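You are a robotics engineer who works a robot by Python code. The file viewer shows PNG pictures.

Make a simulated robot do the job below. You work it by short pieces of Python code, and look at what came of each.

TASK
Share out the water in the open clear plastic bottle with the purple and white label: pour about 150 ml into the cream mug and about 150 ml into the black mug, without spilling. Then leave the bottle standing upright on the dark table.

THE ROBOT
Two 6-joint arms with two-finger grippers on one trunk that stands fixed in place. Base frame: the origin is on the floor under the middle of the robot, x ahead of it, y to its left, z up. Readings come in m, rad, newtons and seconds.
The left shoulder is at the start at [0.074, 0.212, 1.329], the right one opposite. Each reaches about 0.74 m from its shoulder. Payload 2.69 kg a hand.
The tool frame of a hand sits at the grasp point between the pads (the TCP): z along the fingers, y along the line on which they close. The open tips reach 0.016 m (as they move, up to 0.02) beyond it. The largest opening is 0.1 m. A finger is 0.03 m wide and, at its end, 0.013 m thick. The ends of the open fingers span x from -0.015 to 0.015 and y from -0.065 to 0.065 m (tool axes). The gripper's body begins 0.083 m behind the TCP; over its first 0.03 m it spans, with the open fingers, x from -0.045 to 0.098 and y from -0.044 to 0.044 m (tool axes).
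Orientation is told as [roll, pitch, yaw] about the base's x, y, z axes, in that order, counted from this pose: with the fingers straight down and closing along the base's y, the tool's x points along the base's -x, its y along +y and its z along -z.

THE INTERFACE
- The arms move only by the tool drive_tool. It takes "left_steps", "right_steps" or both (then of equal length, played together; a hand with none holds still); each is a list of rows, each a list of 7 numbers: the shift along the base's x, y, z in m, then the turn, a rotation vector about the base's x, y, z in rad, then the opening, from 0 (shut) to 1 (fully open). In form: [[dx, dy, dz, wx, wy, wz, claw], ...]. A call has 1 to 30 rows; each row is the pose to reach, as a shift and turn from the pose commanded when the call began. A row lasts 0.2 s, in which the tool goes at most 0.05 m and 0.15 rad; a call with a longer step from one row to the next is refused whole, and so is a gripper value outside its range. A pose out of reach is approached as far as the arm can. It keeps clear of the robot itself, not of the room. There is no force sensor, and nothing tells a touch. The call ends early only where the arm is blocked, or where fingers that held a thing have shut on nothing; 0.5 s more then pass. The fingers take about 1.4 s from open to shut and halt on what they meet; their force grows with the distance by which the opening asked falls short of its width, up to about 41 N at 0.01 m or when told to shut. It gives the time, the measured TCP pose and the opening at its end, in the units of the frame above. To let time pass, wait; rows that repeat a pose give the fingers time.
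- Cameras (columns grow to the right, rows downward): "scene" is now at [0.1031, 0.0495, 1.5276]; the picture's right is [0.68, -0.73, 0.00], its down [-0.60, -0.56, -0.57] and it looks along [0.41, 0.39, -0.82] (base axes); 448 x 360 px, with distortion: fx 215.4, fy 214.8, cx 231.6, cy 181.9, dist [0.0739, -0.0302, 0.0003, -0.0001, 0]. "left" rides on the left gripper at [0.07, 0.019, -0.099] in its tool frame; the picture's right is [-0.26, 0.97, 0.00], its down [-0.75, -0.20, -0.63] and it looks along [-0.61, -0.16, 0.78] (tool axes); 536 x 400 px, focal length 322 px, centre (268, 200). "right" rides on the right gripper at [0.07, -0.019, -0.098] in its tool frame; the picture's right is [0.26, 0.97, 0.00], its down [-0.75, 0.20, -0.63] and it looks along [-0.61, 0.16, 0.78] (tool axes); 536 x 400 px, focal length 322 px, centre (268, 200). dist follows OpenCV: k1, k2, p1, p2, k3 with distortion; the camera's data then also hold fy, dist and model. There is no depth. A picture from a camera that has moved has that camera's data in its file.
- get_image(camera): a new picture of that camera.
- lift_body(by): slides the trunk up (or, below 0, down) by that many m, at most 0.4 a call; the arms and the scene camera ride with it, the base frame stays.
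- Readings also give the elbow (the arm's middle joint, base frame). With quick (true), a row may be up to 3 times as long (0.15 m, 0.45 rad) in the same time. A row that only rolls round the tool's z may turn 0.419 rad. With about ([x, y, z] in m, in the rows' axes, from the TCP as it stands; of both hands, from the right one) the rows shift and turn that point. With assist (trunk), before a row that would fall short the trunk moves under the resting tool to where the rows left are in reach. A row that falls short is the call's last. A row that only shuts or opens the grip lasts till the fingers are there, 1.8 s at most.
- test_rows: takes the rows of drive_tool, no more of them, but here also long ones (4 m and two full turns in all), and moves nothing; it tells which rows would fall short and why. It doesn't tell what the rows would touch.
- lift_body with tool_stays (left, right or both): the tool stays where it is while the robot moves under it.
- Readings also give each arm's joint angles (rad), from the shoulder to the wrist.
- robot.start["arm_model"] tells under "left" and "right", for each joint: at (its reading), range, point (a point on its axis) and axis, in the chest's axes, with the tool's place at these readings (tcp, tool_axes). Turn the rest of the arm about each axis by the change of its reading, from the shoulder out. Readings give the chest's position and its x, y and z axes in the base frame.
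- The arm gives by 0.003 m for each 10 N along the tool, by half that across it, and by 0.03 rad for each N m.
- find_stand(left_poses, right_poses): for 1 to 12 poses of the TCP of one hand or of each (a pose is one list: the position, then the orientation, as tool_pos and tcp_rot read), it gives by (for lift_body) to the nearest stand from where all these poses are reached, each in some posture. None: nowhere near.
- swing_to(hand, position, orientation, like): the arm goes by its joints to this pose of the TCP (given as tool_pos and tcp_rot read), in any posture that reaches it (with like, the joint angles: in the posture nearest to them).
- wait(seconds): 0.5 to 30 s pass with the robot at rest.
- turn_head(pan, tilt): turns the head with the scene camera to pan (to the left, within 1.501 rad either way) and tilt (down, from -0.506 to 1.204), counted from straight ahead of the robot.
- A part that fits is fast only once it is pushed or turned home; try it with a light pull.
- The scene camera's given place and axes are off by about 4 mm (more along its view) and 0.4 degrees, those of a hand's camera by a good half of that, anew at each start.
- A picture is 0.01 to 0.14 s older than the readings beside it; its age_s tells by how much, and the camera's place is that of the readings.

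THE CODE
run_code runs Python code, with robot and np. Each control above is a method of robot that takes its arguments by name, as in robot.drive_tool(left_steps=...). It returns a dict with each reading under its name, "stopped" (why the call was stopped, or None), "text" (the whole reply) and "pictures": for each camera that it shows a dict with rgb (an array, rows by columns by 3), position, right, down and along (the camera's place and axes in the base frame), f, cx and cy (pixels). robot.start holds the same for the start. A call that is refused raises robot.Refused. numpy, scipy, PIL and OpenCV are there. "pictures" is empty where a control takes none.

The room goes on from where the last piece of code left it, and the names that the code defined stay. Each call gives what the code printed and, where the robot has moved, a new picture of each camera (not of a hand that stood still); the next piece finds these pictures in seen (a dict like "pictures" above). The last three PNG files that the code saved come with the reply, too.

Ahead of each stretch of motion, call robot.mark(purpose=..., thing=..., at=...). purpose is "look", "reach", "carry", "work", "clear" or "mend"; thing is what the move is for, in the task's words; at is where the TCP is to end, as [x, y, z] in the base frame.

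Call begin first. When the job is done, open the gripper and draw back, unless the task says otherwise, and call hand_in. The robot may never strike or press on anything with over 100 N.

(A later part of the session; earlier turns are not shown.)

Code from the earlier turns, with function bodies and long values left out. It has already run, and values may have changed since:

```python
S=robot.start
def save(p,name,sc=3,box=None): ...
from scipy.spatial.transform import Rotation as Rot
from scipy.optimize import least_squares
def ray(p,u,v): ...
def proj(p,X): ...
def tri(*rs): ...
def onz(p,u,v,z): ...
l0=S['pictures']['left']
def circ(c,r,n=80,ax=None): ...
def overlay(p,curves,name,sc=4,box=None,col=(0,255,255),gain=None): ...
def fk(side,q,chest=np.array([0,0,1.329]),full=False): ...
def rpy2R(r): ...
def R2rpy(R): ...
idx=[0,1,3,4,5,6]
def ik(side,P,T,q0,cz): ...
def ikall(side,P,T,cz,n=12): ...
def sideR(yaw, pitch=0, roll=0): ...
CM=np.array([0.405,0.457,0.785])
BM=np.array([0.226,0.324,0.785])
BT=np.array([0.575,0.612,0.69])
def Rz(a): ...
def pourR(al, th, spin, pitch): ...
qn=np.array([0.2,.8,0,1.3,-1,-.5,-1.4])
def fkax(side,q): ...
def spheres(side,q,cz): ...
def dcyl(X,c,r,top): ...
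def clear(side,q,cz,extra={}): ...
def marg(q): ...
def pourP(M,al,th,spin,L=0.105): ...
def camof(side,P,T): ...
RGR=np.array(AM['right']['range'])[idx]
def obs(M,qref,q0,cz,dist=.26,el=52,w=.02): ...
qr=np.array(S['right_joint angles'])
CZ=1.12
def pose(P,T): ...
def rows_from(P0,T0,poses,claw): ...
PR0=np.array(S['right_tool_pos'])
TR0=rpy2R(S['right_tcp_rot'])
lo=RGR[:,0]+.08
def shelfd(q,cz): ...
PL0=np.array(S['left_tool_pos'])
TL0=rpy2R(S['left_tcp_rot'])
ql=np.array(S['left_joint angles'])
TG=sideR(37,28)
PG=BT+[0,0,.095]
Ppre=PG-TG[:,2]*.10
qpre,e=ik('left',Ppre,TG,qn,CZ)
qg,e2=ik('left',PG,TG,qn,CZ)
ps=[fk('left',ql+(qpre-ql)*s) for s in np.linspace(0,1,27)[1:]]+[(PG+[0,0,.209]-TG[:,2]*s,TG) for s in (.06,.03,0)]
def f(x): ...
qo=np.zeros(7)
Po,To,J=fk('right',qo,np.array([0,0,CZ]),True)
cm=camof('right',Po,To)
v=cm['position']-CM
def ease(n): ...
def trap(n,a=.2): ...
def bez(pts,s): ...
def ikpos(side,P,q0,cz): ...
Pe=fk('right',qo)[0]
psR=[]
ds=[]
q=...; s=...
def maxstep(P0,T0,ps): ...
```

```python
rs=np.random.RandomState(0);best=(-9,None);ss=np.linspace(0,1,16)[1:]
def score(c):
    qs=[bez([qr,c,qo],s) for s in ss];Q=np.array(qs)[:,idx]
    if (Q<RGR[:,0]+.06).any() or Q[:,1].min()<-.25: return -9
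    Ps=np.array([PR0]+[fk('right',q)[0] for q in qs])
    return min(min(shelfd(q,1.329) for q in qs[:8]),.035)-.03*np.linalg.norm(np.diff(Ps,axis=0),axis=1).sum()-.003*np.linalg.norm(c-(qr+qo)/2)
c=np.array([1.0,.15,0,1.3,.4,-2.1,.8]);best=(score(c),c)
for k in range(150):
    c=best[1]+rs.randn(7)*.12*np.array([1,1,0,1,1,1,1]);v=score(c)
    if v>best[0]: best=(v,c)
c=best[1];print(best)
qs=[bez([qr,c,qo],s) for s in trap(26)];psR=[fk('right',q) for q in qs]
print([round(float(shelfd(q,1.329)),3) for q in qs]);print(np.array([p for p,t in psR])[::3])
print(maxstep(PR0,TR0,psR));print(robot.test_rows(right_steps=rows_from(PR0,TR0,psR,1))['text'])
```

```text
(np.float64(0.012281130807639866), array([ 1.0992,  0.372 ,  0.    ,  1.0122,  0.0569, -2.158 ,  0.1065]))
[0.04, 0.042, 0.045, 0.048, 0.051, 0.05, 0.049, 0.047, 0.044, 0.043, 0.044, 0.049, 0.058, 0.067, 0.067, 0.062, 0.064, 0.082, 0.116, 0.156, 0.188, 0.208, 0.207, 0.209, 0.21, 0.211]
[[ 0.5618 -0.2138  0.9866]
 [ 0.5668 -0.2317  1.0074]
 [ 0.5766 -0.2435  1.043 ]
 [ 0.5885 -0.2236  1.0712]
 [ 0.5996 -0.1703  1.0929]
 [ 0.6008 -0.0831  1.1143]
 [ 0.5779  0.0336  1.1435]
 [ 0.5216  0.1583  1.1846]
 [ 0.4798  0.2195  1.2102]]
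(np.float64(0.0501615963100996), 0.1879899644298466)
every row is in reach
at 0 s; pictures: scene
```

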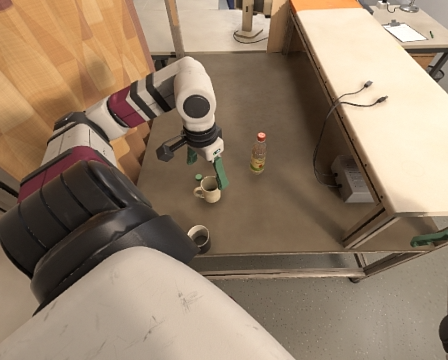

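```python
def resample(fn,n,a=.2,N=200):
    s=np.linspace(0,1,N);ps=[fn(x) for x in s]
    d=[max(np.linalg.norm(x[0]-y[0])/.05,Rot.from_matrix(x[1]@y[1].T).magnitude()/.15)+1e-9 for x,y in zip(ps,ps[1:])]
    L=np.r_[0,np.cumsum(d)]
    return [fn(x) for x in np.interp(trap(n,a)*L[-1],L,s)]
cR=c.copy()
psR=resample(lambda s:fk('right',bez([qr,cR,qo],s)),26,.15);print(maxstep(PR0,TR0,psR))
TG=sideR(37,28);Ppre=PG-TG[:,2]*.10
robot.mark(purpose='reach',thing='the open bottle with the purple and white label',at=[float(x) for x in Ppre+[0,0,.209]])
try:
    r=robot.swing_to(hand='left',position=[float(x) for x in Ppre+[0,0,.209]],orientation=[float(x) for x in R2rpy(TG)],like=[float(x) for x in qpre]);print(r['text'])
except robot.Refused as e: print('refused',e)
```

```text
(np.float64(0.02956172233161793), 0.09908798257924434)
clock: 3.7
left_tool_pos: [0.504, 0.5576, 1.0406]
left_tcp_rot: [0.01, 1.084, -2.485]
left_finger_gap: 0.1
left_joint angles: [0.101, 0.672, 0.0, 1.501, -0.14, -0.808, -2.178]
left_elbow: [0.1267, 0.3903, 1.1101]
right_tool_pos: [0.5619, -0.2121, 0.9852]
right_tcp_rot: [-0.001, 0.001, -0.001]
right_finger_gap: 0.1
right_joint angles: [0.878, 0.087, 0.0, 0.948, 0.164, -1.785, 0.201]
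right_elbow: [0.3159, -0.1988, 1.1671]
trunk travel left (down, up): [-0.887, 0.053]
chest position: [0.0, -0.0009, 1.3289]
chest axes: [[1.0, 0.0, 0.0], [0.0, 1.0, -0.0002], [0.0, 0.0002, 1.0]]
head pan, tilt: [0.75, 0.969]
at 4 s; pictures: scene, left
```

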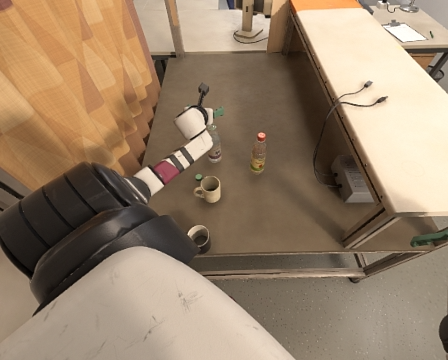

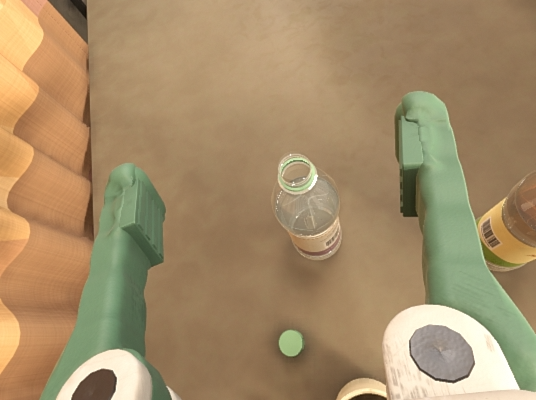

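```python
sc1=seen['scene'];l1=seen['left']
psR=resample(lambda s:fk('right',bez([qr,cR,qo],s)),20,.15);print(maxstep(PR0,TR0,psR))
robot.mark(purpose='look',thing='the water level in the cream mug and the black mug',at=[float(x) for x in psR[-1][0]])
r=robot.drive_tool(right_steps=rows_from(PR0,TR0,psR,1));print(r['text'])
CMD={'right':psR[-1],'left':(Ppre+[0,0,.209],TG)}
save(sc1,'a.png',7,(140,100,290,270));save(l1,'b.png',7,(250,140,370,280))
```

```text
(np.float64(0.03843461565959553), 0.12880018003244306)
clock: 8.0
left_tool_pos: [0.5041, 0.5578, 1.0403]
left_tcp_rot: [0.007, 1.082, -2.485]
left_finger_gap: 0.1
left_joint angles: [0.103, 0.67, 0.0, 1.499, -0.141, -0.806, -2.178]
left_elbow: [0.1267, 0.3903, 1.1101]
right_tool_pos: [0.4759, 0.2237, 1.212]
right_tcp_rot: [-0.69, 0.986, -1.91]
right_finger_gap: 0.1
right_joint angles: [1.464, -0.25, 0.0, 0.559, 1.309, -1.545, 2.323]
right_elbow: [0.3339, -0.0643, 1.3023]
right joints allow a turn about the tool's z of: [0.698, -5.236]
trunk travel left (down, up): [-0.887, 0.053]
chest position: [0.0, -0.0009, 1.3289]
chest axes: [[1.0, 0.0, -0.0001], [0.0, 1.0, -0.0002], [0.0001, 0.0002, 1.0]]
head pan, tilt: [0.75, 0.969]
at 8 s; pictures: scene, right, a.png, b.png
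```

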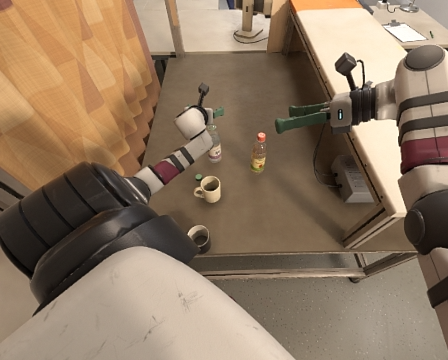

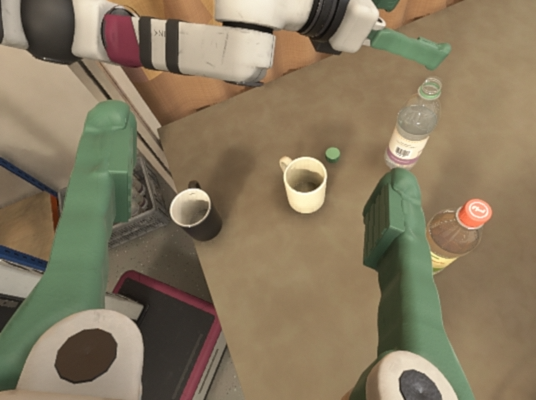

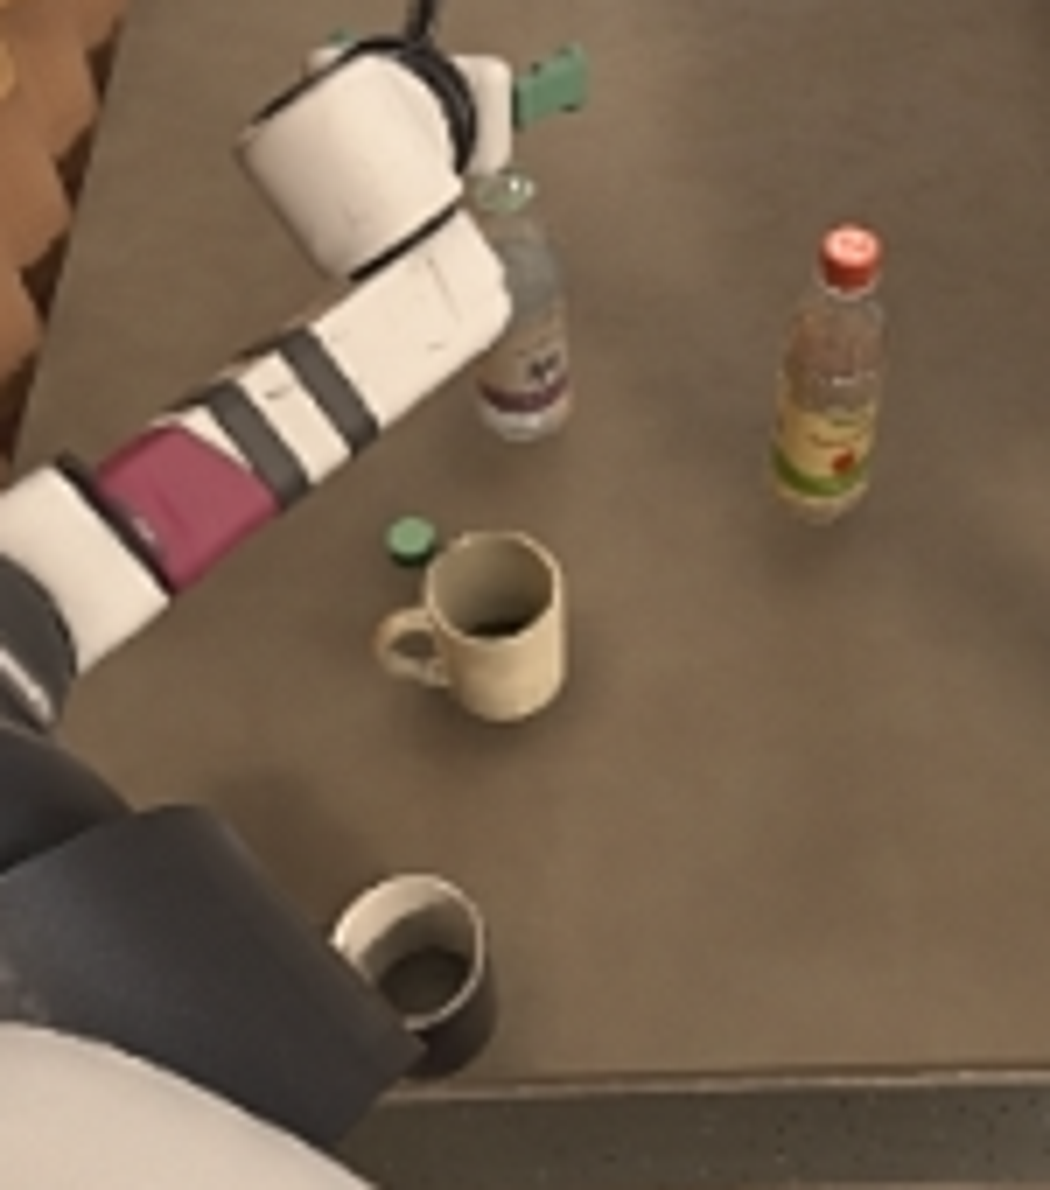

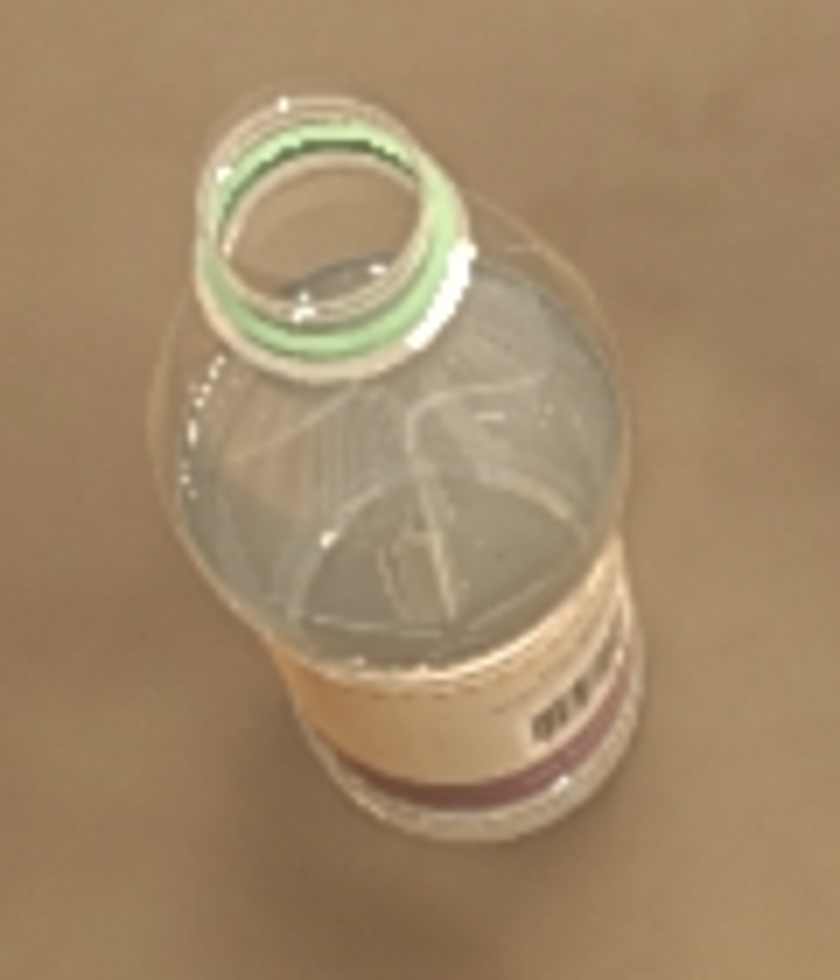

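```python
sc2=seen['scene'];r2=seen['right']
def grab(cam,n=1):
    ps=[robot.get_image(camera=cam)['pictures'][cam] for i in range(n)]
    p=dict(ps[-1]);p['f32']=np.mean([x['rgb'].astype(np.float32) for x in ps],0);p['rgb']=p['f32'].round().astype(np.uint8);p['sd']=np.std([x['rgb'].astype(np.float32) for x in ps],0).mean()
    return p
r2=grab('right',4);print(r2['sd'],r2['position'])
save(r2,'a.png',10,(265,135,355,225));save(r2,'b.png',10,(155,170,235,250));save(r2,'c.png',9,(370,65,460,180))
```

```text
4.9107122 [0.509  0.1774 1.3192]
at 8 s; pictures: a.png, b.png, c.png
```

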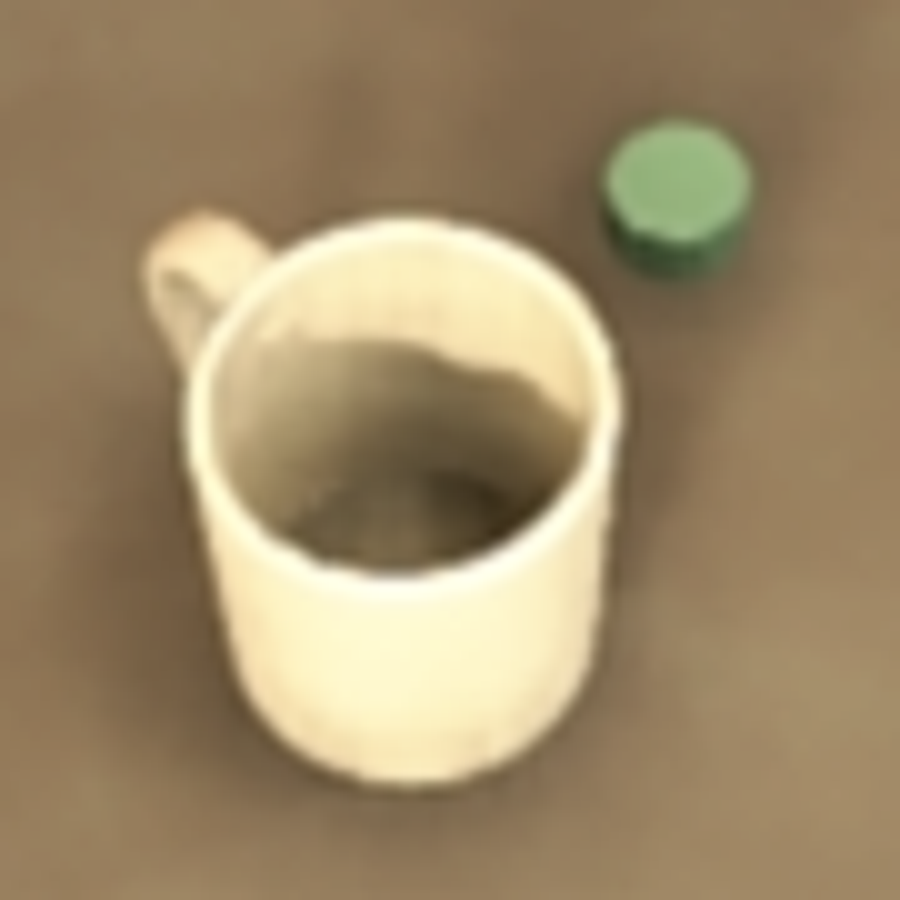

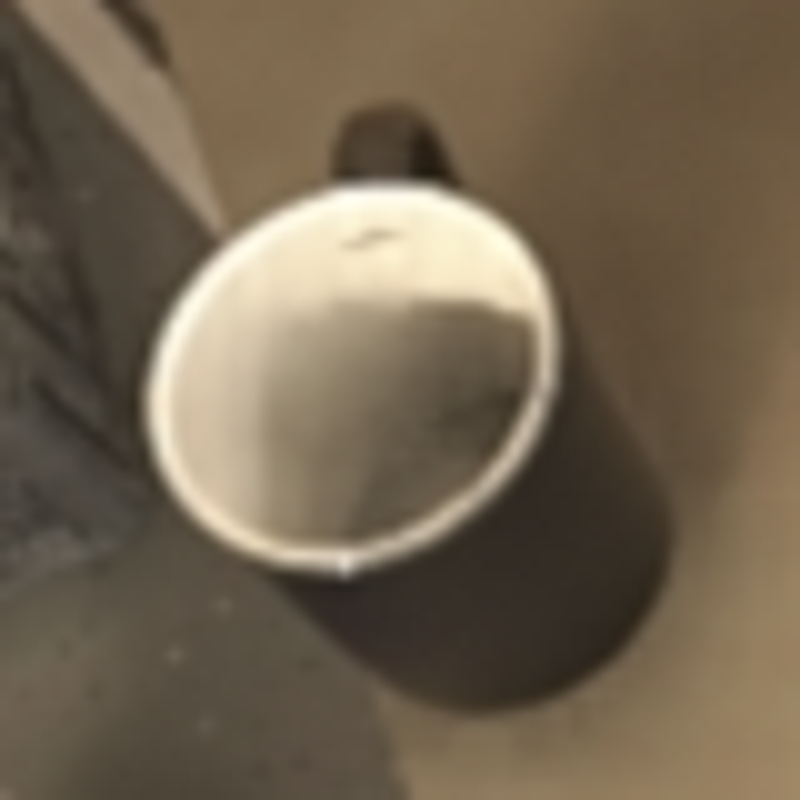

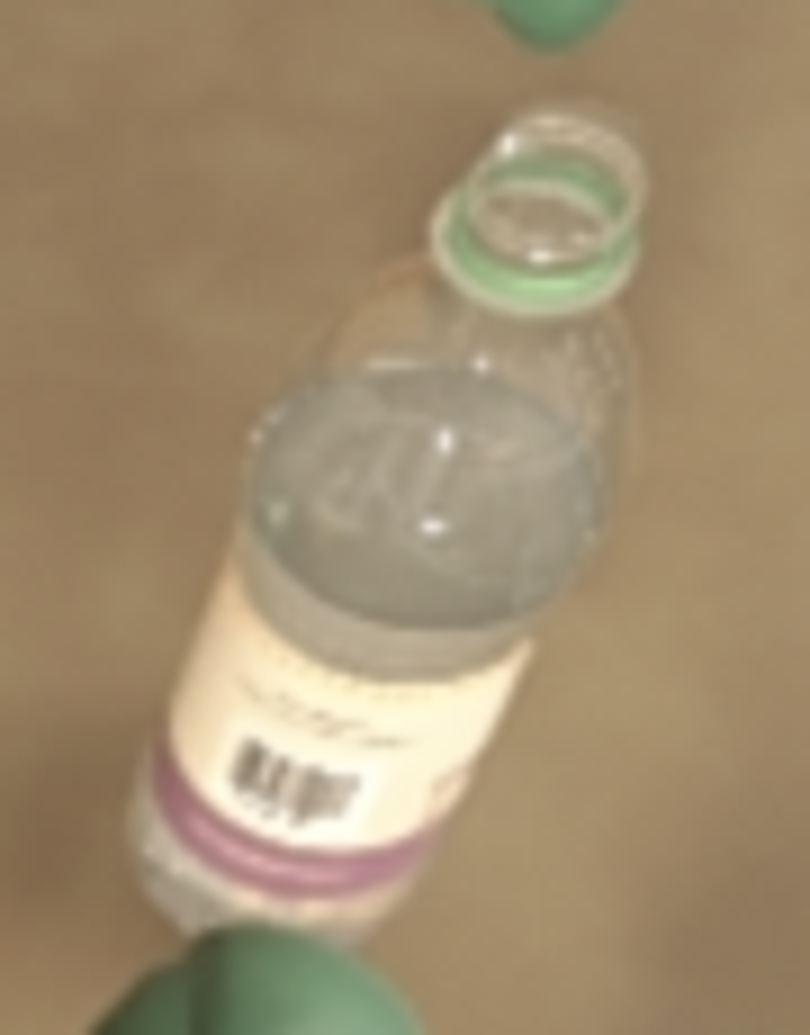

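```python
OBS={'cap':[(sc1,'scene',140+411/7,100+538/7),(l0,'left',336+604/5,277/5),(l1,'left',290.7,342.3),(r2,'right',265+67.9,135+18.1)],
'red':[(sc1,'scene',140+852/7,100+243/7),(l0,'left',966/2.5,727/2.5),(r2,'right',478.3,211)],
'cream':[(sc1,'scene',140+492/7,100+587/7),(l0,'left',336+281/5,388/5),(r2,'right',265+40.4,135+40.8)],
'black':[(sc1,'scene',140+408/7,100+951/7),(r2,'right',155+35.2,170+37.7)],
'mouth':[(sc1,'scene',140+503/7,100+172/7),(l1,'left',250+318/7,140+210/7),(r2,'right',370+557/9,65+187/9)],
'water':[(l0,'left',416+578/6,90+507/6),(l1,'left',250+402/7,140+463/7),(r2,'right',370+428/9,65+497/9)]}
for k,v in OBS.items():
    X,e=tri(*[ray(p,u,w) for p,_,u,w in v]);print(k,X,np.array(e))
def sphcurves(p,side,q,cz):
    out=[]
    for n,c,rad in spheres(side,q,cz):
        d=c-p['position'];out.append(circ(c,rad,30,d/np.linalg.norm(d)))
    return out
overlay(r2,sphcurves(r2,'left',r['left_joint angles'],1.329),'a.png',3,(0,0,480,130))
overlay(sc1,sphcurves(sc1,'left',r['left_joint angles'],1.329)[6:],'b.png',7,(110,70,240,210))
```

```text
cap [0.4244 0.565  0.7154] [0.0048 0.0031 0.0012 0.0032]
red [0.6465 0.4002 0.9284] [0.0046 0.0023 0.0026]
cream [0.4011 0.4535 0.7929] [0.0045 0.0037 0.0018]
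black [0.2228 0.3223 0.7978] [0.0018 0.0018]
mouth [0.5593 0.5922 0.9242] [0.0038 0.0028 0.0017]
water [0.5599 0.5991 0.8342] [0.0019 0.0023 0.0014]
at 8 s; pictures: a.png, b.png
```

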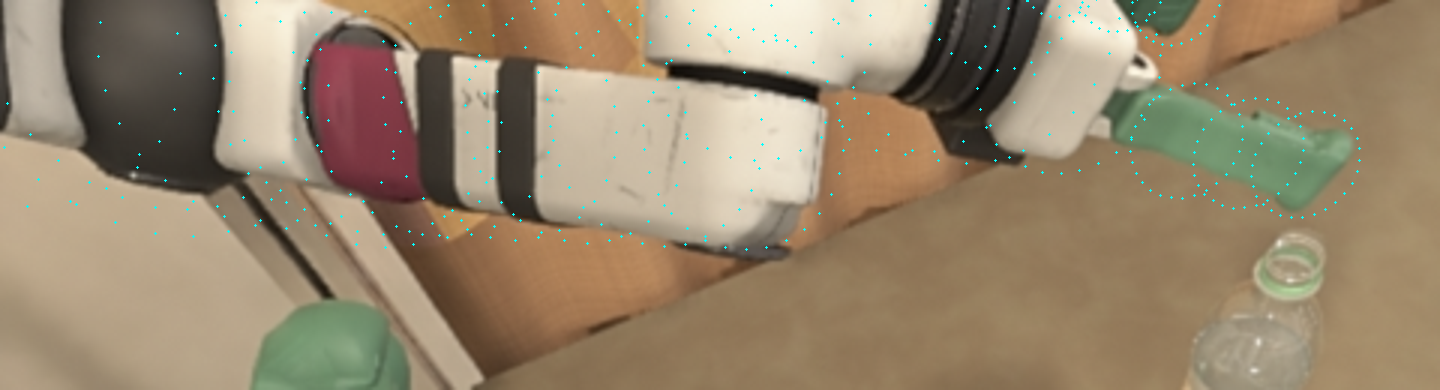

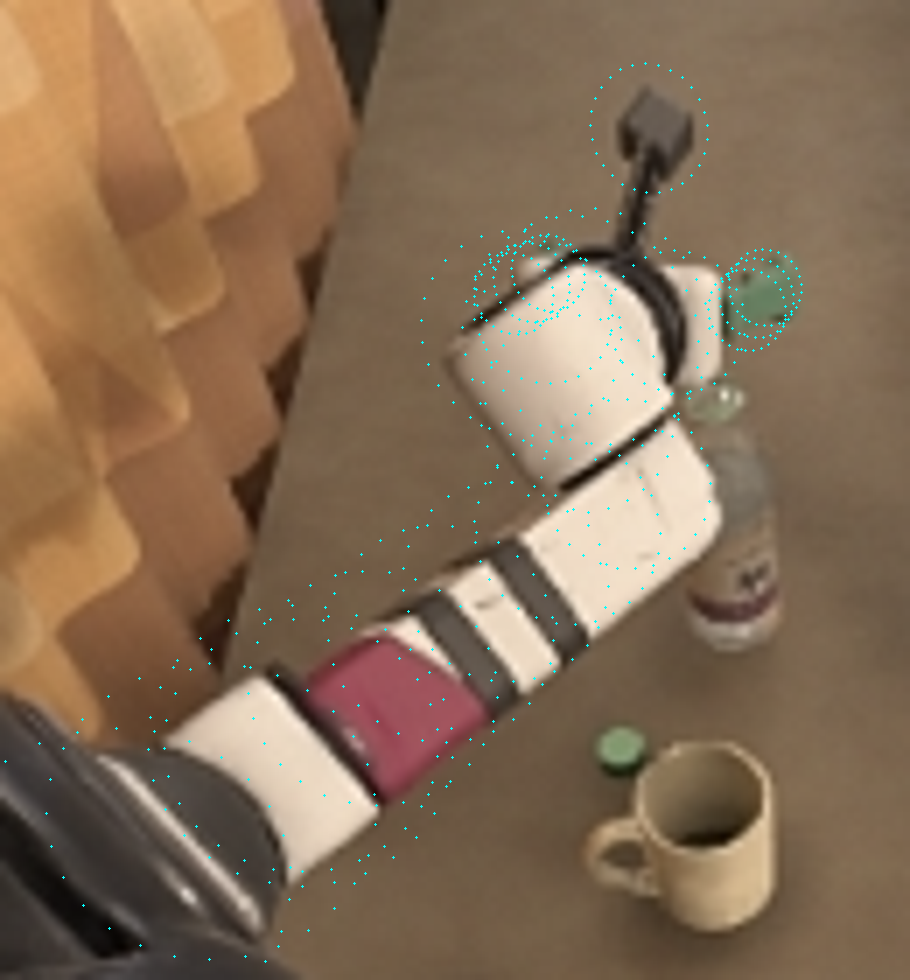

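```python
TZ=0.70;CM=np.array([.401,.454,.794]);BM=np.array([.223,.322,.798]);BT=np.array([.56,.596,TZ])
hc=onz(l0,336+385/5,45/5,0.755);hb=onz(r2,155+39,170+11,.76);print(hc,hb)
OB={'cream':(CM,.043,.795),'chandle':(hc*.8+CM*.2,.016,.785),'black':(BM,.042,.80),'bhandle':(hb*.8+BM*.2,.016,.79),'yellow':(np.array([.647,.40]),.035,.93)}
def spheres(side,q,cz,gap=.1):
    P,T,J=fk(side,q,np.array([0,0,cz]),True);A=fkax(side,q);a6=A[5];o=[]
    for s in np.linspace(0,1,6): o.append(('upper',J[1]+(J[3]-J[1])*s,.055))
    for s in np.linspace(0,1,3): o.append(('fore',J[3]+(J[4]-J[3])*s,.047))
    for s in np.linspace(0,1,6): o.append(('fore',J[4]+(J[5]+a6*.056-J[4])*s,.04-.003*s))
    for s in (-.015,.02): o.append(('wrist',J[5]+a6*s,.037))
    for s in (.15,.125): o.append(('hand',P-T[:,2]*s,.048))
    for s in (-.025,.025): o.append(('hand',P+T@[0,s,-.1],.028))
    o.append(('cam',P+T@[.078,.021 if side=='left' else -.021,-.108],.02))
    for s in (-1,1):
        for z in (0,-.03,-.06): o.append(('fing',P+T@[0,s*(GAP[side]/2+.005),z],.018))
    return o
GAP={'left':.1,'right':.1}
PG=BT+[0,0,.10]
for cz in (1.12,1.13,1.14):
    print(cz,'now',clear('left',r['left_joint angles'],cz),shelfd(r['right_joint angles'],cz))
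    for p_ in (25,28):
        qg,e=ik('left',PG,sideR(36,p_),qn,cz);print('  ',p_,qg,{k:v for k,v in clear('left',qg,cz).items() if v[0]<.07})
```

```text
[0.3359 0.4909 0.755 ] [0.1804 0.3913 0.76  ]
1.12 now {'cream': (0.048, 'hand'), 'chandle': (0.07, 'hand'), 'black': (0.046, 'fore'), 'bhandle': (0.045, 'fore'), 'yellow': (0.105, 'fing'), 'table': (0.114, 'fing'), 'wall': (0.137, 'upper')} 0.04345770159592168
   25 [ 0.3613  0.6252  0.      0.8895 -0.3004 -0.3927 -2.1134] {'cream': (0.011, 'fore'), 'chandle': (0.036, 'fore'), 'black': (0.045, 'fore'), 'bhandle': (0.059, 'fore')}
   28 [ 0.3719  0.6357  0.      0.9369 -0.1459 -0.4771 -2.257 ] {'cream': (0.026, 'fore'), 'chandle': (0.051, 'fore'), 'black': (0.052, 'fore'), 'bhandle': (0.067, 'fore')}
1.13 now {'cream': (0.058, 'hand'), 'chandle': (0.079, 'hand'), 'black': (0.054, 'fore'), 'bhandle': (0.055, 'fore'), 'yellow': (0.105, 'fing'), 'table': (0.124, 'fing'), 'wall': (0.137, 'upper')} 0.04611797049958095
   25 [ 0.3744  0.6139  0.      0.8175 -0.3737 -0.3378 -2.0469] {'cream': (0.01, 'fore'), 'chandle': (0.035, 'fore'), 'black': (0.049, 'fore'), 'bhandle': (0.064, 'fore')}
   28 [ 0.3833  0.6222  0.      0.8756 -0.187  -0.4281 -2.2256] {'cream': (0.025, 'fore'), 'chandle': (0.051, 'fore'), 'black': (0.056, 'fore')}
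1.14 now {'cream': (0.068, 'hand'), 'chandle': (0.088, 'hand'), 'black': (0.063, 'fore'), 'bhandle': (0.065, 'fore'), 'yellow': (0.105, 'fing'), 'table': (0.134, 'fing'), 'wall': (0.137, 'upper')} 0.04985477703523305
   25 [ 0.3907  0.6056  0.      0.7307 -0.4842 -0.274  -1.941 ] {'cream': (0.007, 'fore'), 'chandle': (0.033, 'fore'), 'black': (0.055, 'fore')}
   28 [ 0.3976  0.6095  0.      0.8055 -0.2394 -0.374  -2.1822] {'cream': (0.024, 'fore'), 'chandle': (0.051, 'fore'), 'black': (0.061, 'fore')}
at 8 s; pictures: none, as the robot has not moved
```

```python
robot.mark(purpose='reach',thing='the open bottle with the purple and white label',at=[0.504,0.558,0.836])
r=robot.lift_body(by=-0.204);print(r['text'])
r3=grab('right',8);l3=grab('left',4);sc3=grab('scene',4)
save(r3,'a.png',2.5);save(l3,'b.png',2.5);save(sc3,'c.png',3)
```

```text
clock: 11.1
left_tool_pos: [0.5049, 0.5586, 0.8385]
left_tcp_rot: [0.007, 1.084, -2.487]
left_finger_gap: 0.1
left_joint angles: [0.101, 0.672, 0.0, 1.501, -0.141, -0.806, -2.176]
left_elbow: [0.1279, 0.3919, 0.9054]
right_tool_pos: [0.4754, 0.2236, 1.0073]
right_tcp_rot: [-0.688, 0.985, -1.907]
right_finger_gap: 0.1
right_joint angles: [1.473, -0.25, 0.0, 0.545, 1.312, -1.541, 2.313]
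right_elbow: [0.3351, -0.0628, 1.1008]
trunk travel left (down, up): [-0.683, 0.257]
chest position: [0.0004, -0.0003, 1.1265]
chest axes: [[1.0, 0.0, 0.0002], [0.0, 1.0, 0.0], [-0.0002, 0.0, 1.0]]
head pan, tilt: [0.75, 0.969]
at 11 s; pictures: scene, right, left, a.png, b.png, c.png
```

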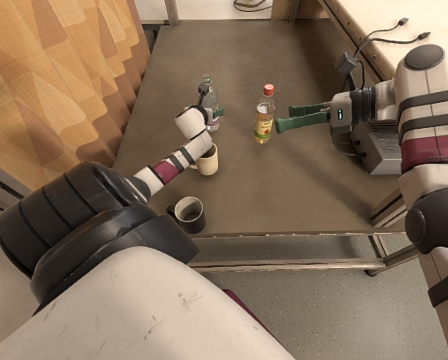

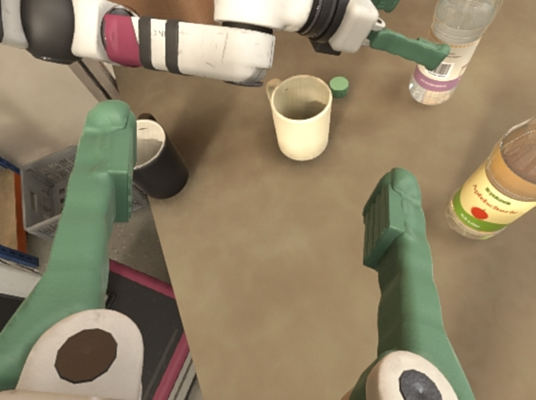

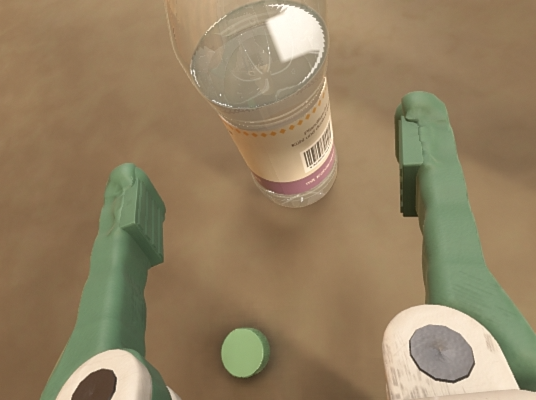

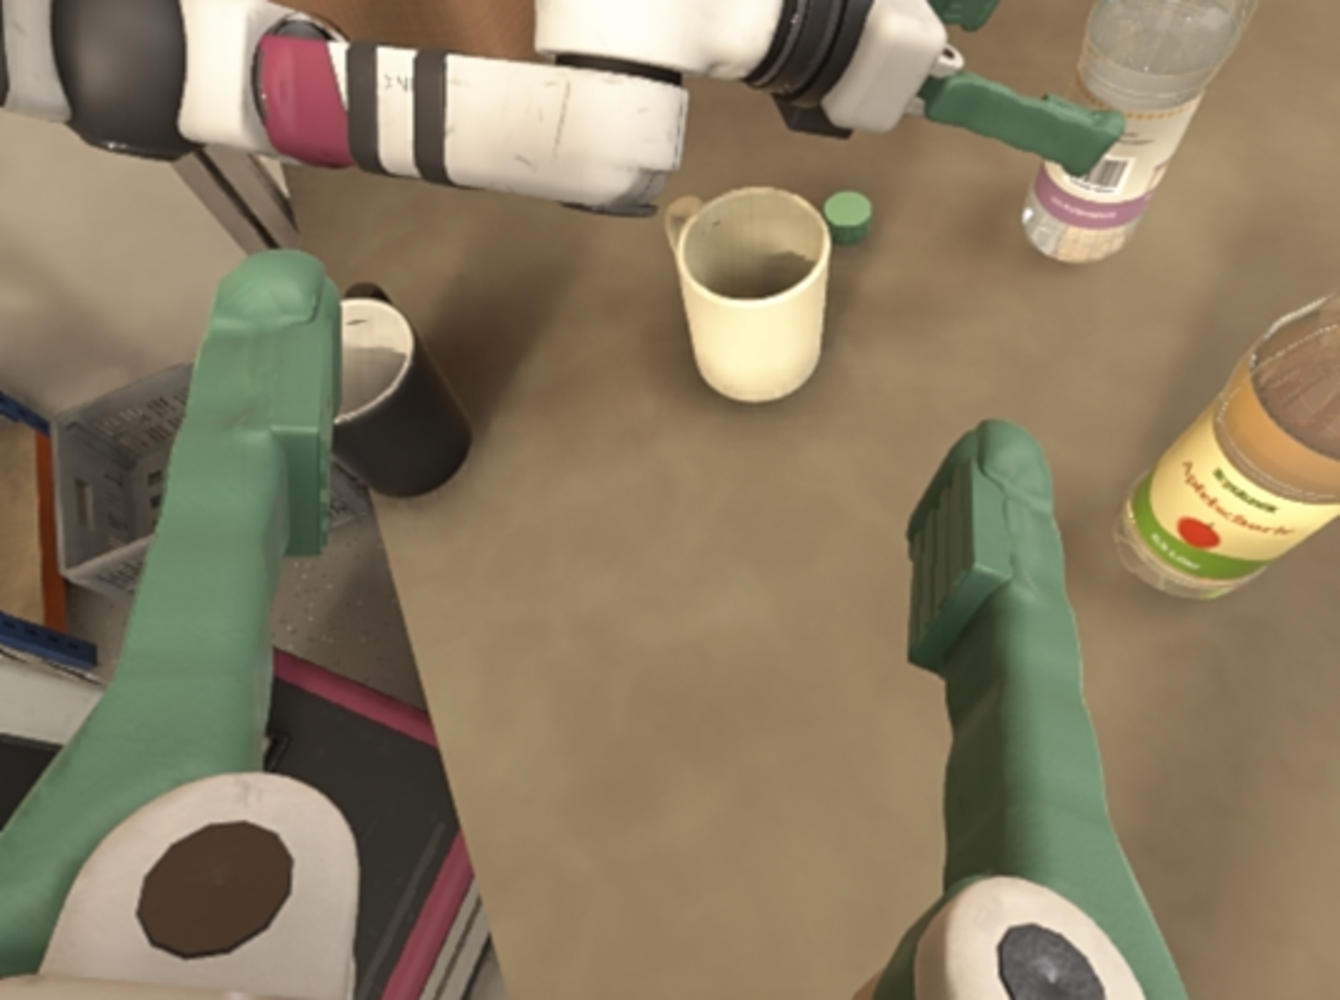

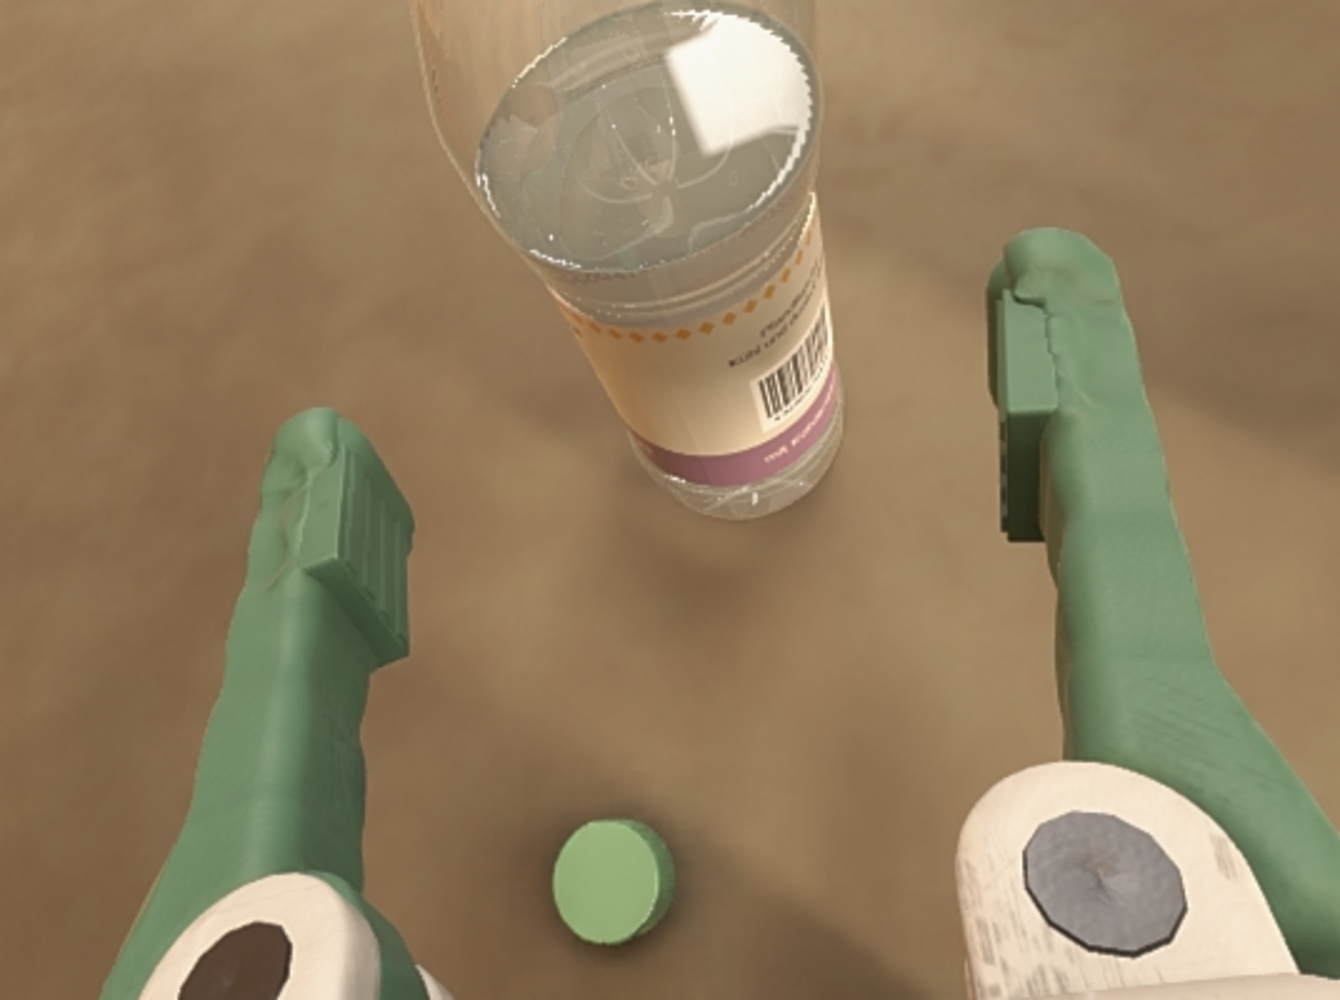

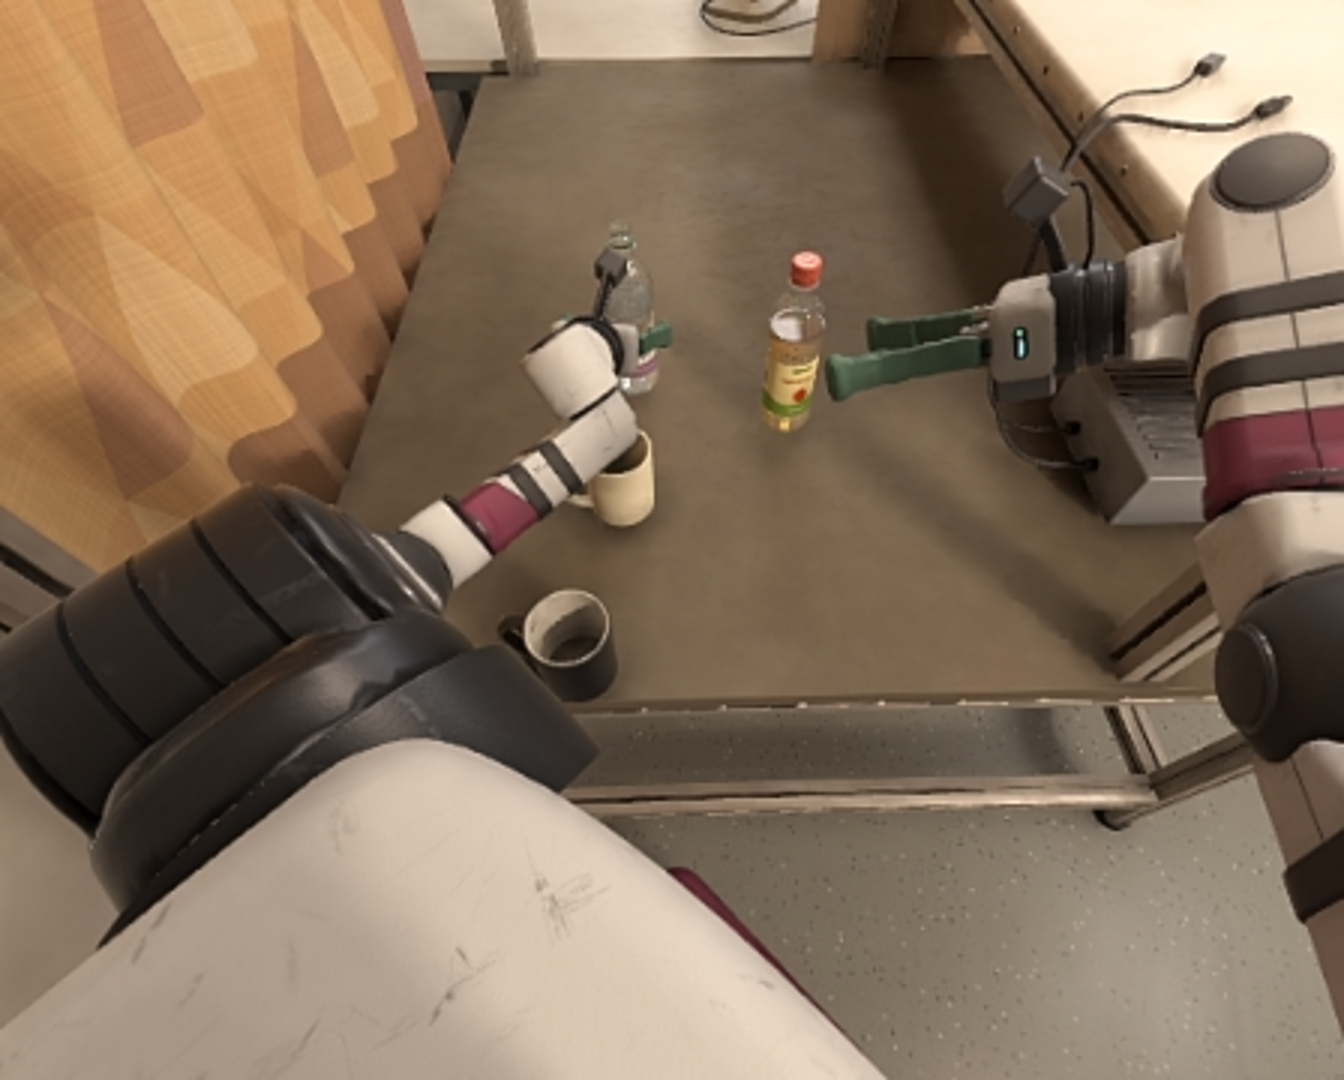

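```python
CZ=1.1265
save(r3,'a.png',11,(260,65,360,170));save(sc3,'b.png',20,(160,188,214,240));save(r3,'c.png',9,(395,0,515,115))
```

```text
at 11 s; pictures: a.png, b.png, c.png
```

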